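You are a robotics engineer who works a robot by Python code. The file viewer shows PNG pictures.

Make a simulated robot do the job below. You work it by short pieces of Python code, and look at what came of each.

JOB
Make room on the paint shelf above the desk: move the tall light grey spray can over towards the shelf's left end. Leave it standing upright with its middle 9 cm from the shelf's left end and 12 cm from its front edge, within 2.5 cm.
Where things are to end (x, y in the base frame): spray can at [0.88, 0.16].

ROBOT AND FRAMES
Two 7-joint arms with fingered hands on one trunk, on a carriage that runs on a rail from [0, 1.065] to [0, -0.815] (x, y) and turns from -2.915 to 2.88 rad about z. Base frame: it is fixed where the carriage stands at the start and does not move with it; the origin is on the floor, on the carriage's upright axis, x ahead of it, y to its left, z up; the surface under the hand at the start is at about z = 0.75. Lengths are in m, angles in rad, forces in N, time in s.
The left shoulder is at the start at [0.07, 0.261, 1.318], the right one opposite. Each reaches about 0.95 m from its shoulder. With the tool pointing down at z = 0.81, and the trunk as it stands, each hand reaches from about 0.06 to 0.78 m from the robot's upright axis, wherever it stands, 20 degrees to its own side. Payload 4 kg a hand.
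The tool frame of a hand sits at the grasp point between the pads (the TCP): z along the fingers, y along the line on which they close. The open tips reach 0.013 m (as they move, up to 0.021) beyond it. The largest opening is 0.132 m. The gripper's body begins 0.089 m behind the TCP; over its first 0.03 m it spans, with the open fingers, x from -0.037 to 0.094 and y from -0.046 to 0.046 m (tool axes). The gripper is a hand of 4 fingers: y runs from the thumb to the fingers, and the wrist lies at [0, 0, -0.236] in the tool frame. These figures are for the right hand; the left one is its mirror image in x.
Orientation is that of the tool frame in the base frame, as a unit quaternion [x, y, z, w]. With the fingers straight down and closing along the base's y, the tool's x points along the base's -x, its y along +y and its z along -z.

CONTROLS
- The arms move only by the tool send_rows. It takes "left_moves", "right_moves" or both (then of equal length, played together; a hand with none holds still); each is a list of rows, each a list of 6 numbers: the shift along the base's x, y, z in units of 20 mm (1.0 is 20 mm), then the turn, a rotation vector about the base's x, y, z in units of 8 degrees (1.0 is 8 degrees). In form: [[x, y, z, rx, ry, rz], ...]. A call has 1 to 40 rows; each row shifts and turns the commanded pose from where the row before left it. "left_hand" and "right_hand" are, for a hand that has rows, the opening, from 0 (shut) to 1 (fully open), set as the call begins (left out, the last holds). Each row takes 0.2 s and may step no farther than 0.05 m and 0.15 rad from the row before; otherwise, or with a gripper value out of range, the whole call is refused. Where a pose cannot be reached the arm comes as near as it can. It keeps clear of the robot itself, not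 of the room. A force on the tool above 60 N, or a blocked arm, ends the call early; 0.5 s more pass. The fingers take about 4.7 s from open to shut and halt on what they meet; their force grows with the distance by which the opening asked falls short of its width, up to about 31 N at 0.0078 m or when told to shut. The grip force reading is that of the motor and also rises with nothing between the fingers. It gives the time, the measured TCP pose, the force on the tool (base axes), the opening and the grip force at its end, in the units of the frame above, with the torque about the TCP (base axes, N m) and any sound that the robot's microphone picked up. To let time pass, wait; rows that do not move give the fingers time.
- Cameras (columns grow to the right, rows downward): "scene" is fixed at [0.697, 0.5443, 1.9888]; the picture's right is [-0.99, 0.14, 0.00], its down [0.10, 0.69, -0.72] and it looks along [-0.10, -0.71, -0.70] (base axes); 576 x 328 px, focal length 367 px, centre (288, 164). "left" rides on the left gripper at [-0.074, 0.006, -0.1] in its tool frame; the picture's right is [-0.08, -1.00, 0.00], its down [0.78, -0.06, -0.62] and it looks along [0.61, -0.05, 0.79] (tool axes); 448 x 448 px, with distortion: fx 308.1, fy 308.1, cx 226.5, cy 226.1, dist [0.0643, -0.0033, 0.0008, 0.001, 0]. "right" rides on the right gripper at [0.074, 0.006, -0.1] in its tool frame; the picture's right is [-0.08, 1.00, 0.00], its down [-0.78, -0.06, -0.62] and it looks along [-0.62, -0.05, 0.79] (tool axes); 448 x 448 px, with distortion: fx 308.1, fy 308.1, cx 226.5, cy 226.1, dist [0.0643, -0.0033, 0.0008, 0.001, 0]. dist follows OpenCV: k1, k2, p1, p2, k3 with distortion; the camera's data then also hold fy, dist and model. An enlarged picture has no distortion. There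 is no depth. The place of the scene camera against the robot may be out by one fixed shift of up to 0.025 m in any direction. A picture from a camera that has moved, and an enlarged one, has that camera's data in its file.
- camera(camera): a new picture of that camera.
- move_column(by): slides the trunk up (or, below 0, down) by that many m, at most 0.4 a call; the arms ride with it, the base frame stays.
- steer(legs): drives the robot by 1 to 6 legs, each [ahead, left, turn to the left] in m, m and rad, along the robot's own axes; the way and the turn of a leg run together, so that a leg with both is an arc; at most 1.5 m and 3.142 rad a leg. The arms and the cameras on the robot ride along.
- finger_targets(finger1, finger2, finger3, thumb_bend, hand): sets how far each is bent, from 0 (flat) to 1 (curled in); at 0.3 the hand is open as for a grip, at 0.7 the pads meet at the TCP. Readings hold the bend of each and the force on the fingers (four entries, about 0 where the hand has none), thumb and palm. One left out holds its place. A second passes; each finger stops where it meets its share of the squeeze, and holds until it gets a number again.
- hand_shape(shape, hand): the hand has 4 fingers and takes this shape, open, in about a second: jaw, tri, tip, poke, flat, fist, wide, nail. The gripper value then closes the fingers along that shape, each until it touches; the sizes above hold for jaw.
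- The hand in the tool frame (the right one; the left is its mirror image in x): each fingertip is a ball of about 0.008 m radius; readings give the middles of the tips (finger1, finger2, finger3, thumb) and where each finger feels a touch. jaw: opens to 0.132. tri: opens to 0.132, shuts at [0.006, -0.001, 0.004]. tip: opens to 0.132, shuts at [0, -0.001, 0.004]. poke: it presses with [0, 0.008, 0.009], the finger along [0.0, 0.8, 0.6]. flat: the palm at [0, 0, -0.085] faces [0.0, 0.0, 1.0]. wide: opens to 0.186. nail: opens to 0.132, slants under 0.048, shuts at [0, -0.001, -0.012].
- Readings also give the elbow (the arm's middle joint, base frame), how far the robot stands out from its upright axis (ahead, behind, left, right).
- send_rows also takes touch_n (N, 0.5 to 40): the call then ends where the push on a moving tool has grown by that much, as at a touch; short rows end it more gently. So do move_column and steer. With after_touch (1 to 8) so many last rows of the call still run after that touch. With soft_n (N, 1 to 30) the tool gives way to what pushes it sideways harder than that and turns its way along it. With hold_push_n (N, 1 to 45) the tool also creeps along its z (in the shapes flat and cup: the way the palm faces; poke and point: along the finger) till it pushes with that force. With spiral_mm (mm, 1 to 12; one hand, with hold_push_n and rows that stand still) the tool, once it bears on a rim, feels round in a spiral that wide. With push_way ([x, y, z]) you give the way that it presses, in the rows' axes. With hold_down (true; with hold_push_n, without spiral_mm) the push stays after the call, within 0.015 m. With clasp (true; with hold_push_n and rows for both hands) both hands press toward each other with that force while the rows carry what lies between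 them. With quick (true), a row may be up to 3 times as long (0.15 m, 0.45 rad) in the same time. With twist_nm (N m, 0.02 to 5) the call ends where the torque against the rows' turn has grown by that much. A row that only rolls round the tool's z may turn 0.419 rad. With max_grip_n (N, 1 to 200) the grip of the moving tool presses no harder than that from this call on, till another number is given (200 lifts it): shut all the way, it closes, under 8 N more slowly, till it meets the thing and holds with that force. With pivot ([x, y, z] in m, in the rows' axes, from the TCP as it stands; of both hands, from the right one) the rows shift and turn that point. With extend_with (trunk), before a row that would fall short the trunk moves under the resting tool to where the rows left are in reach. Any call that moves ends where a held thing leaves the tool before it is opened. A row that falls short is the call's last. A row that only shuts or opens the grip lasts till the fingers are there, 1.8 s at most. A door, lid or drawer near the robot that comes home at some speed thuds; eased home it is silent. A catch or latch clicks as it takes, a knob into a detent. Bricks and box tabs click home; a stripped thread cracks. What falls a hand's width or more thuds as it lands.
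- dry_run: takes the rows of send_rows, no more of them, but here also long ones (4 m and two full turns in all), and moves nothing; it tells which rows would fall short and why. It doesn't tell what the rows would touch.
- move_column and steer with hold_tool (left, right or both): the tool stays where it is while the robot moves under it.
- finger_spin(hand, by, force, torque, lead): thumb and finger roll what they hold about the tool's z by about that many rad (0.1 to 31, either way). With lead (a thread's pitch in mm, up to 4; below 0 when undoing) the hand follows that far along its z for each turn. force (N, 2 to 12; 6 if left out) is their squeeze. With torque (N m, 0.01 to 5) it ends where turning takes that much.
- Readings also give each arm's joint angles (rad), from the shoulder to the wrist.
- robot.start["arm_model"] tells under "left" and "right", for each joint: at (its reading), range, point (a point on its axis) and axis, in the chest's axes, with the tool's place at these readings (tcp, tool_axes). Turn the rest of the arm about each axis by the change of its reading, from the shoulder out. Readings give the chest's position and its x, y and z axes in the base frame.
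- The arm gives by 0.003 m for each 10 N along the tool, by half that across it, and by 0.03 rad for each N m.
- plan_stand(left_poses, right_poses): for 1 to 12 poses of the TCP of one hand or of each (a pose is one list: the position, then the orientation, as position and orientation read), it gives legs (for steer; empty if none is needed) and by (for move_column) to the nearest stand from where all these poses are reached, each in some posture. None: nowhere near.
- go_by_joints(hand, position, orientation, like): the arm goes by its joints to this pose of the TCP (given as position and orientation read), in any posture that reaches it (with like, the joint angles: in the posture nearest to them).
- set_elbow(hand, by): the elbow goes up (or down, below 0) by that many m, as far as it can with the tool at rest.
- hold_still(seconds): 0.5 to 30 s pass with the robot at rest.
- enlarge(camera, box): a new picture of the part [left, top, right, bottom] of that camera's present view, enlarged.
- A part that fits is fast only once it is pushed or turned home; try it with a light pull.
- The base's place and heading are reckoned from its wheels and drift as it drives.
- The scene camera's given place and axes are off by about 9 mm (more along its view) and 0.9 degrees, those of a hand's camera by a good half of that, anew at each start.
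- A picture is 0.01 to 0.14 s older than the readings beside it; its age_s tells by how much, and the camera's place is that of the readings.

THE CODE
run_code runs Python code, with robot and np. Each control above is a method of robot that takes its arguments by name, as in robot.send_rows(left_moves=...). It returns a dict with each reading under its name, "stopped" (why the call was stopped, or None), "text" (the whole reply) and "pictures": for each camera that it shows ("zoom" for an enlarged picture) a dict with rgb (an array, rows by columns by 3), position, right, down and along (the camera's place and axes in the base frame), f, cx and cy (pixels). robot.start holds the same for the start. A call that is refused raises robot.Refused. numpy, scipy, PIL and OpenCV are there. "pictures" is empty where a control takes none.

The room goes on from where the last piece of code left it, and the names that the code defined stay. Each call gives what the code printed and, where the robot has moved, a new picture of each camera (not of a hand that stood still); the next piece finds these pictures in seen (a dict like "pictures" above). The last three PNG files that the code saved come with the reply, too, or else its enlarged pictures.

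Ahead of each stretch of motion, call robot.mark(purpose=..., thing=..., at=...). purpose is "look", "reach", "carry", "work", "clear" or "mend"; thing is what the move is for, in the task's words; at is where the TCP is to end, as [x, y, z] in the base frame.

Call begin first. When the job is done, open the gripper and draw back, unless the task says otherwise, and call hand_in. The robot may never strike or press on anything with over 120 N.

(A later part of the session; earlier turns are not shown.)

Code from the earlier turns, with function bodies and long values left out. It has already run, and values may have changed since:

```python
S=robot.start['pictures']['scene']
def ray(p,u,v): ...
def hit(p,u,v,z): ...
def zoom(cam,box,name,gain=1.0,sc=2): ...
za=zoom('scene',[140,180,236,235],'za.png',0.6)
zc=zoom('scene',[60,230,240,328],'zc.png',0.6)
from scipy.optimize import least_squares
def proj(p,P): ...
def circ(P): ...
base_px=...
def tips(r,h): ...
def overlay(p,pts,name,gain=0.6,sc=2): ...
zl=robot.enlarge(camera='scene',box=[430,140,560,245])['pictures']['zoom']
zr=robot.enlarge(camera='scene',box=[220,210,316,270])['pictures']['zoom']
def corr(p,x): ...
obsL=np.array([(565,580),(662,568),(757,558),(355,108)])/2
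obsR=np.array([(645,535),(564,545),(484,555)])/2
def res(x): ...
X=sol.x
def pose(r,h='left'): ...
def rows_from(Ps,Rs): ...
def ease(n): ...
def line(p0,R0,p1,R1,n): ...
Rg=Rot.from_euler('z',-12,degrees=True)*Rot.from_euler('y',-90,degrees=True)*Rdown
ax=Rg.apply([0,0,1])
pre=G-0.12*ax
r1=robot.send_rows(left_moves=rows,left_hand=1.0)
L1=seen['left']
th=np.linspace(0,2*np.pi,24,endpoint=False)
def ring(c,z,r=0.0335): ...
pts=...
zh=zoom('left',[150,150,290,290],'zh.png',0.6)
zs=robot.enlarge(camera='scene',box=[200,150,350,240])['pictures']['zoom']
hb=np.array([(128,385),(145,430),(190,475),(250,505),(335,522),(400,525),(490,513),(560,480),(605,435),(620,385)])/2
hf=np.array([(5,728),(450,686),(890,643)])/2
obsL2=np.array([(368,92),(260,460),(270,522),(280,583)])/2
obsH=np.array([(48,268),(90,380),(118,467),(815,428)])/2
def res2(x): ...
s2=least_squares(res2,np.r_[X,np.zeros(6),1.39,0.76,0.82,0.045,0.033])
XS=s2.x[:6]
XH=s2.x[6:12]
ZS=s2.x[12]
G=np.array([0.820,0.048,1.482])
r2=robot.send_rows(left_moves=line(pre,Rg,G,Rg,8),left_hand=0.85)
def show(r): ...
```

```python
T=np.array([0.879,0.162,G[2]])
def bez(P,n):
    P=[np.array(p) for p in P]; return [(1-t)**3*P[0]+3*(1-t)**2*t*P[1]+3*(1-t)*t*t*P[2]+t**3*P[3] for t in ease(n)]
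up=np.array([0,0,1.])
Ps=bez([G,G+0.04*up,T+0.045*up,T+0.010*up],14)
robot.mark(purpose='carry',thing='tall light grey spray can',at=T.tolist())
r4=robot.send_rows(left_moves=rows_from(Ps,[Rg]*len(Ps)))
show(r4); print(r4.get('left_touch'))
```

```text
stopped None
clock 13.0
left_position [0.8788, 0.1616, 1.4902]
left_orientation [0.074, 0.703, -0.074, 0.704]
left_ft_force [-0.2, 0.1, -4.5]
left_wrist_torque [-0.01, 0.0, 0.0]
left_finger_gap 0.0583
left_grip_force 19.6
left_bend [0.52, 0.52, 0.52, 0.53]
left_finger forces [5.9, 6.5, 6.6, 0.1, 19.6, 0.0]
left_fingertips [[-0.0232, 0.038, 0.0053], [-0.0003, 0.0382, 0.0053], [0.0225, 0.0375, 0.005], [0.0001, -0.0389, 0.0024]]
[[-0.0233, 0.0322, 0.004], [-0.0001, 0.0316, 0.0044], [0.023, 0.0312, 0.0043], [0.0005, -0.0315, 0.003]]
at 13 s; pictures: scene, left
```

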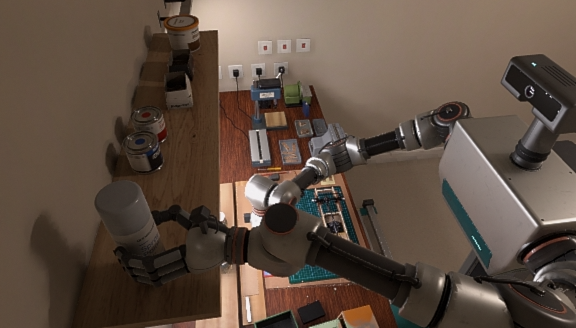

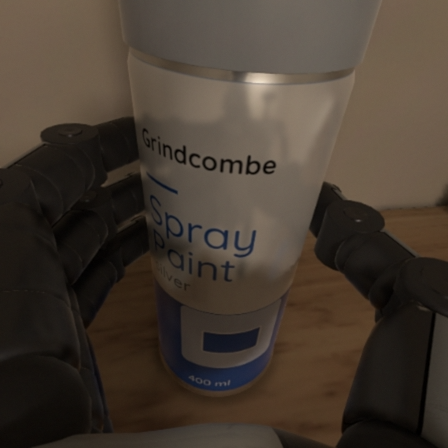

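```python
r5=robot.send_rows(left_moves=[[0,0,-0.1,0,0,0]]*4+[[0,0,-0.06,0,0,0]]*4,touch_n=3.5)
show(r5)
```

```text
stopped stopped in row 8 (left hand): the force on the tool changed by as much as was asked; the commanded pose now lies on the row's line, as far along as the tool got
clock 15.3
left_position [0.8774, 0.16, 1.4805]
left_orientation [0.073, 0.703, -0.074, 0.704]
left_ft_force [1.1, -0.8, -2.5]
left_wrist_torque [0.01, 0.02, -0.02]
left_finger_gap 0.0583
left_grip_force 20.1
left_bend [0.52, 0.52, 0.52, 0.52]
left_finger forces [5.9, 6.5, 6.6, 0.0, 19.8, 0.0]
left_fingertips [[-0.0232, 0.038, 0.0053], [-0.0003, 0.0382, 0.0053], [0.0225, 0.0375, 0.005], [0.0001, -0.0389, 0.0024]]
at 15 s; pictures: scene, left
```

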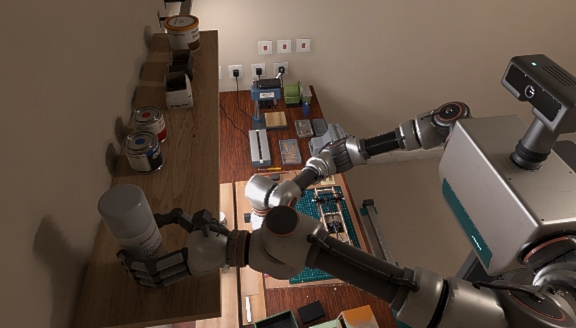

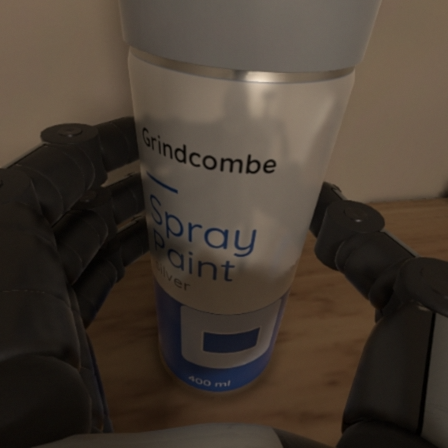

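```python
p5,_=pose(r5); back=p5-0.19*ax+0.01*up
robot.mark(purpose='clear',thing='tall light grey spray can',at=back.tolist())
r6=robot.send_rows(left_moves=[[0]*6],left_hand=0.85)
show(r6)
if r6['left_finger_gap']>0.09 and max(r6['left_finger forces'])<0.6:
    r7=robot.send_rows(left_moves=line(p5,Rg,back,Rg,10))
    show(r7)
```

```text
stopped None
clock 17.6
left_position [0.8778, 0.1614, 1.4802]
left_orientation [0.074, 0.702, -0.075, 0.704]
left_ft_force [0.8, 0.1, -0.5]
left_wrist_torque [-0.01, 0.0, 0.0]
left_finger_gap 0.1114
left_grip_force 0.0
left_bend [0.36, 0.36, 0.36, 0.37]
left_finger forces [0.0, 0.0, 0.0, 0.0, 0.0, 0.1]
left_fingertips [[-0.0229, 0.0628, 0.0057], [-0.0004, 0.064, 0.0065], [0.0236, 0.0636, 0.0057], [0.0004, -0.0663, 0.0037]]
stopped None
clock 20.1
left_position [0.6927, 0.2021, 1.4887]
left_orientation [0.075, 0.702, -0.075, 0.704]
left_ft_force [-0.5, 0.1, 0.8]
left_wrist_torque [0.0, 0.02, 0.0]
left_finger_gap 0.1114
left_grip_force 0.0
left_bend [0.36, 0.36, 0.36, 0.37]
left_finger forces [0.1, 0.1, 0.1, 0.0, 0.0, 0.0]
left_fingertips [[-0.0229, 0.0628, 0.0057], [-0.0004, 0.064, 0.0065], [0.0236, 0.0636, 0.0057], [0.0004, -0.0663, 0.0037]]
at 20 s; pictures: scene, left
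```

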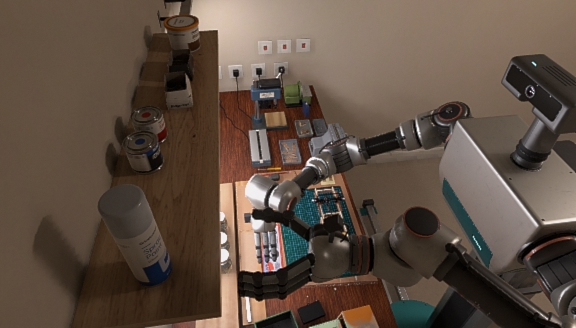

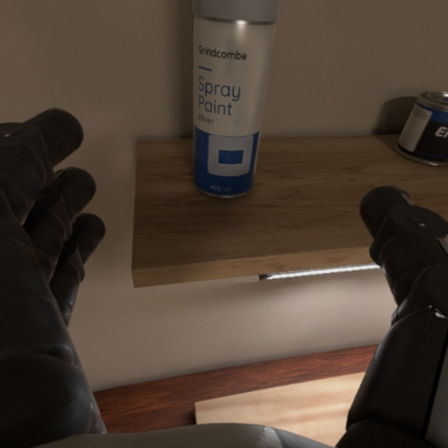

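```python
cor=hit(corr(zc,XS),1028/2,553/2,ZS); goal=cor[:2]+[0.12,-0.09]
pts=np.r_[ring(goal,ZS,0.033),[cor]]
ze=robot.enlarge(camera='scene',box=[70,230,240,328])['pictures']['zoom']
overlay(corr(ze,XS),pts,'e1.png')
zf=robot.enlarge(camera='left',box=[115,120,295,300])['pictures']['zoom']
overlay(corr(zf,XH),pts,'e2.png')
print(goal)
```

```text
[0.8769459  0.16551844]
at 20 s; pictures: e1.png, e2.png
```

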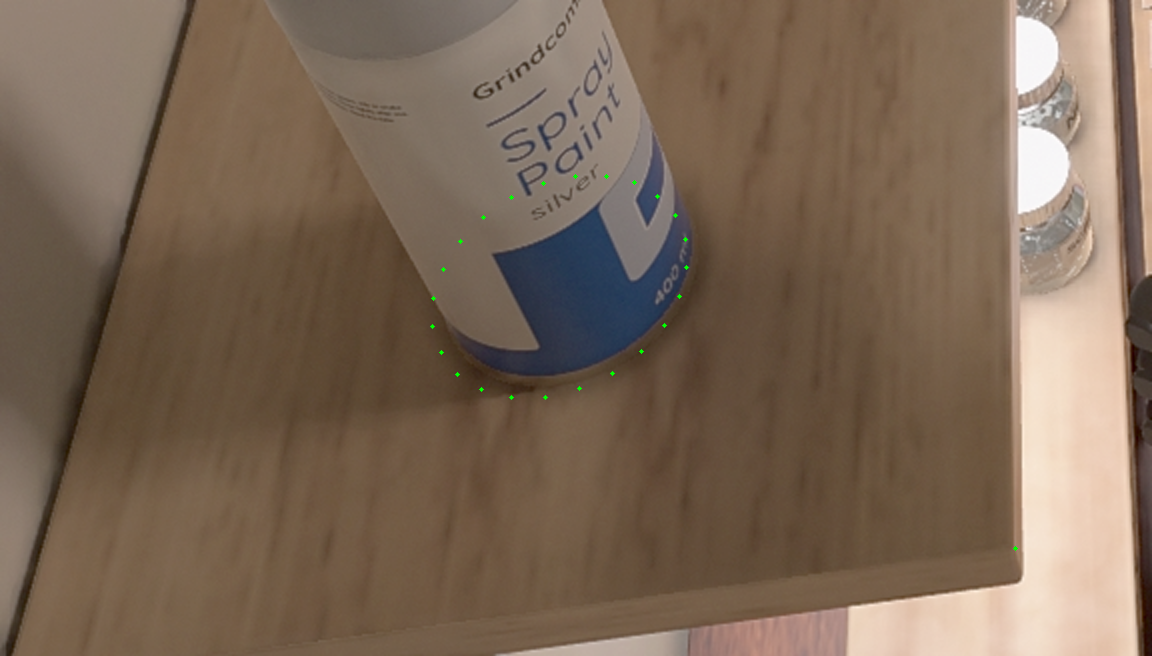

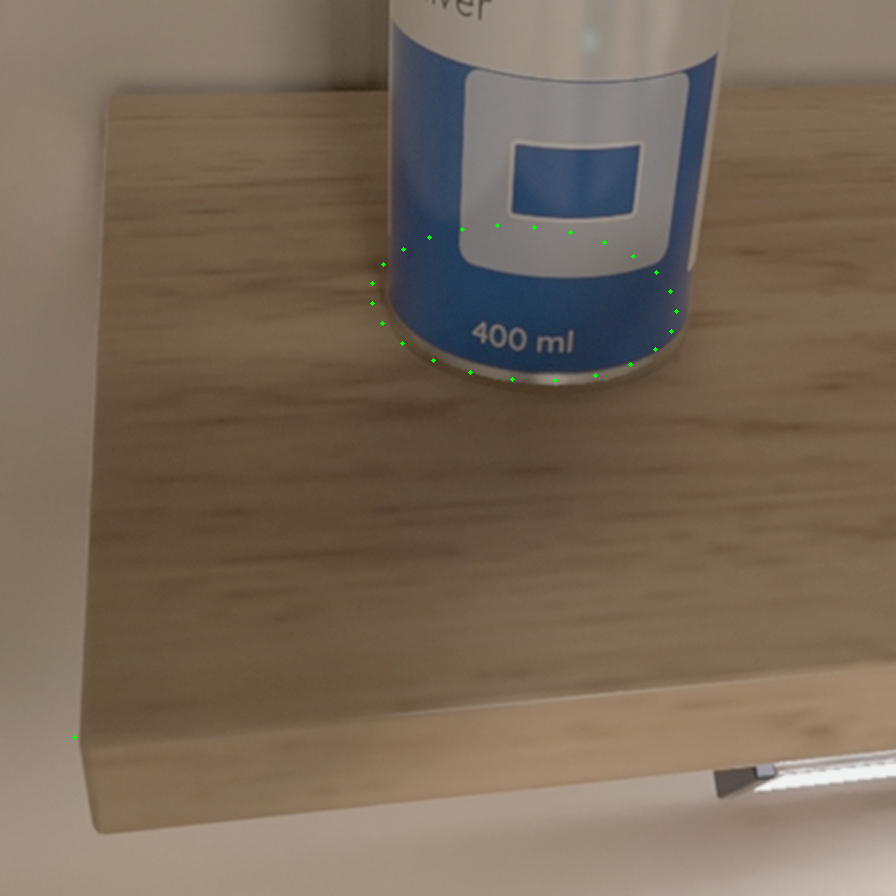

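Request:
hand_in()

```text
Handed in.
```

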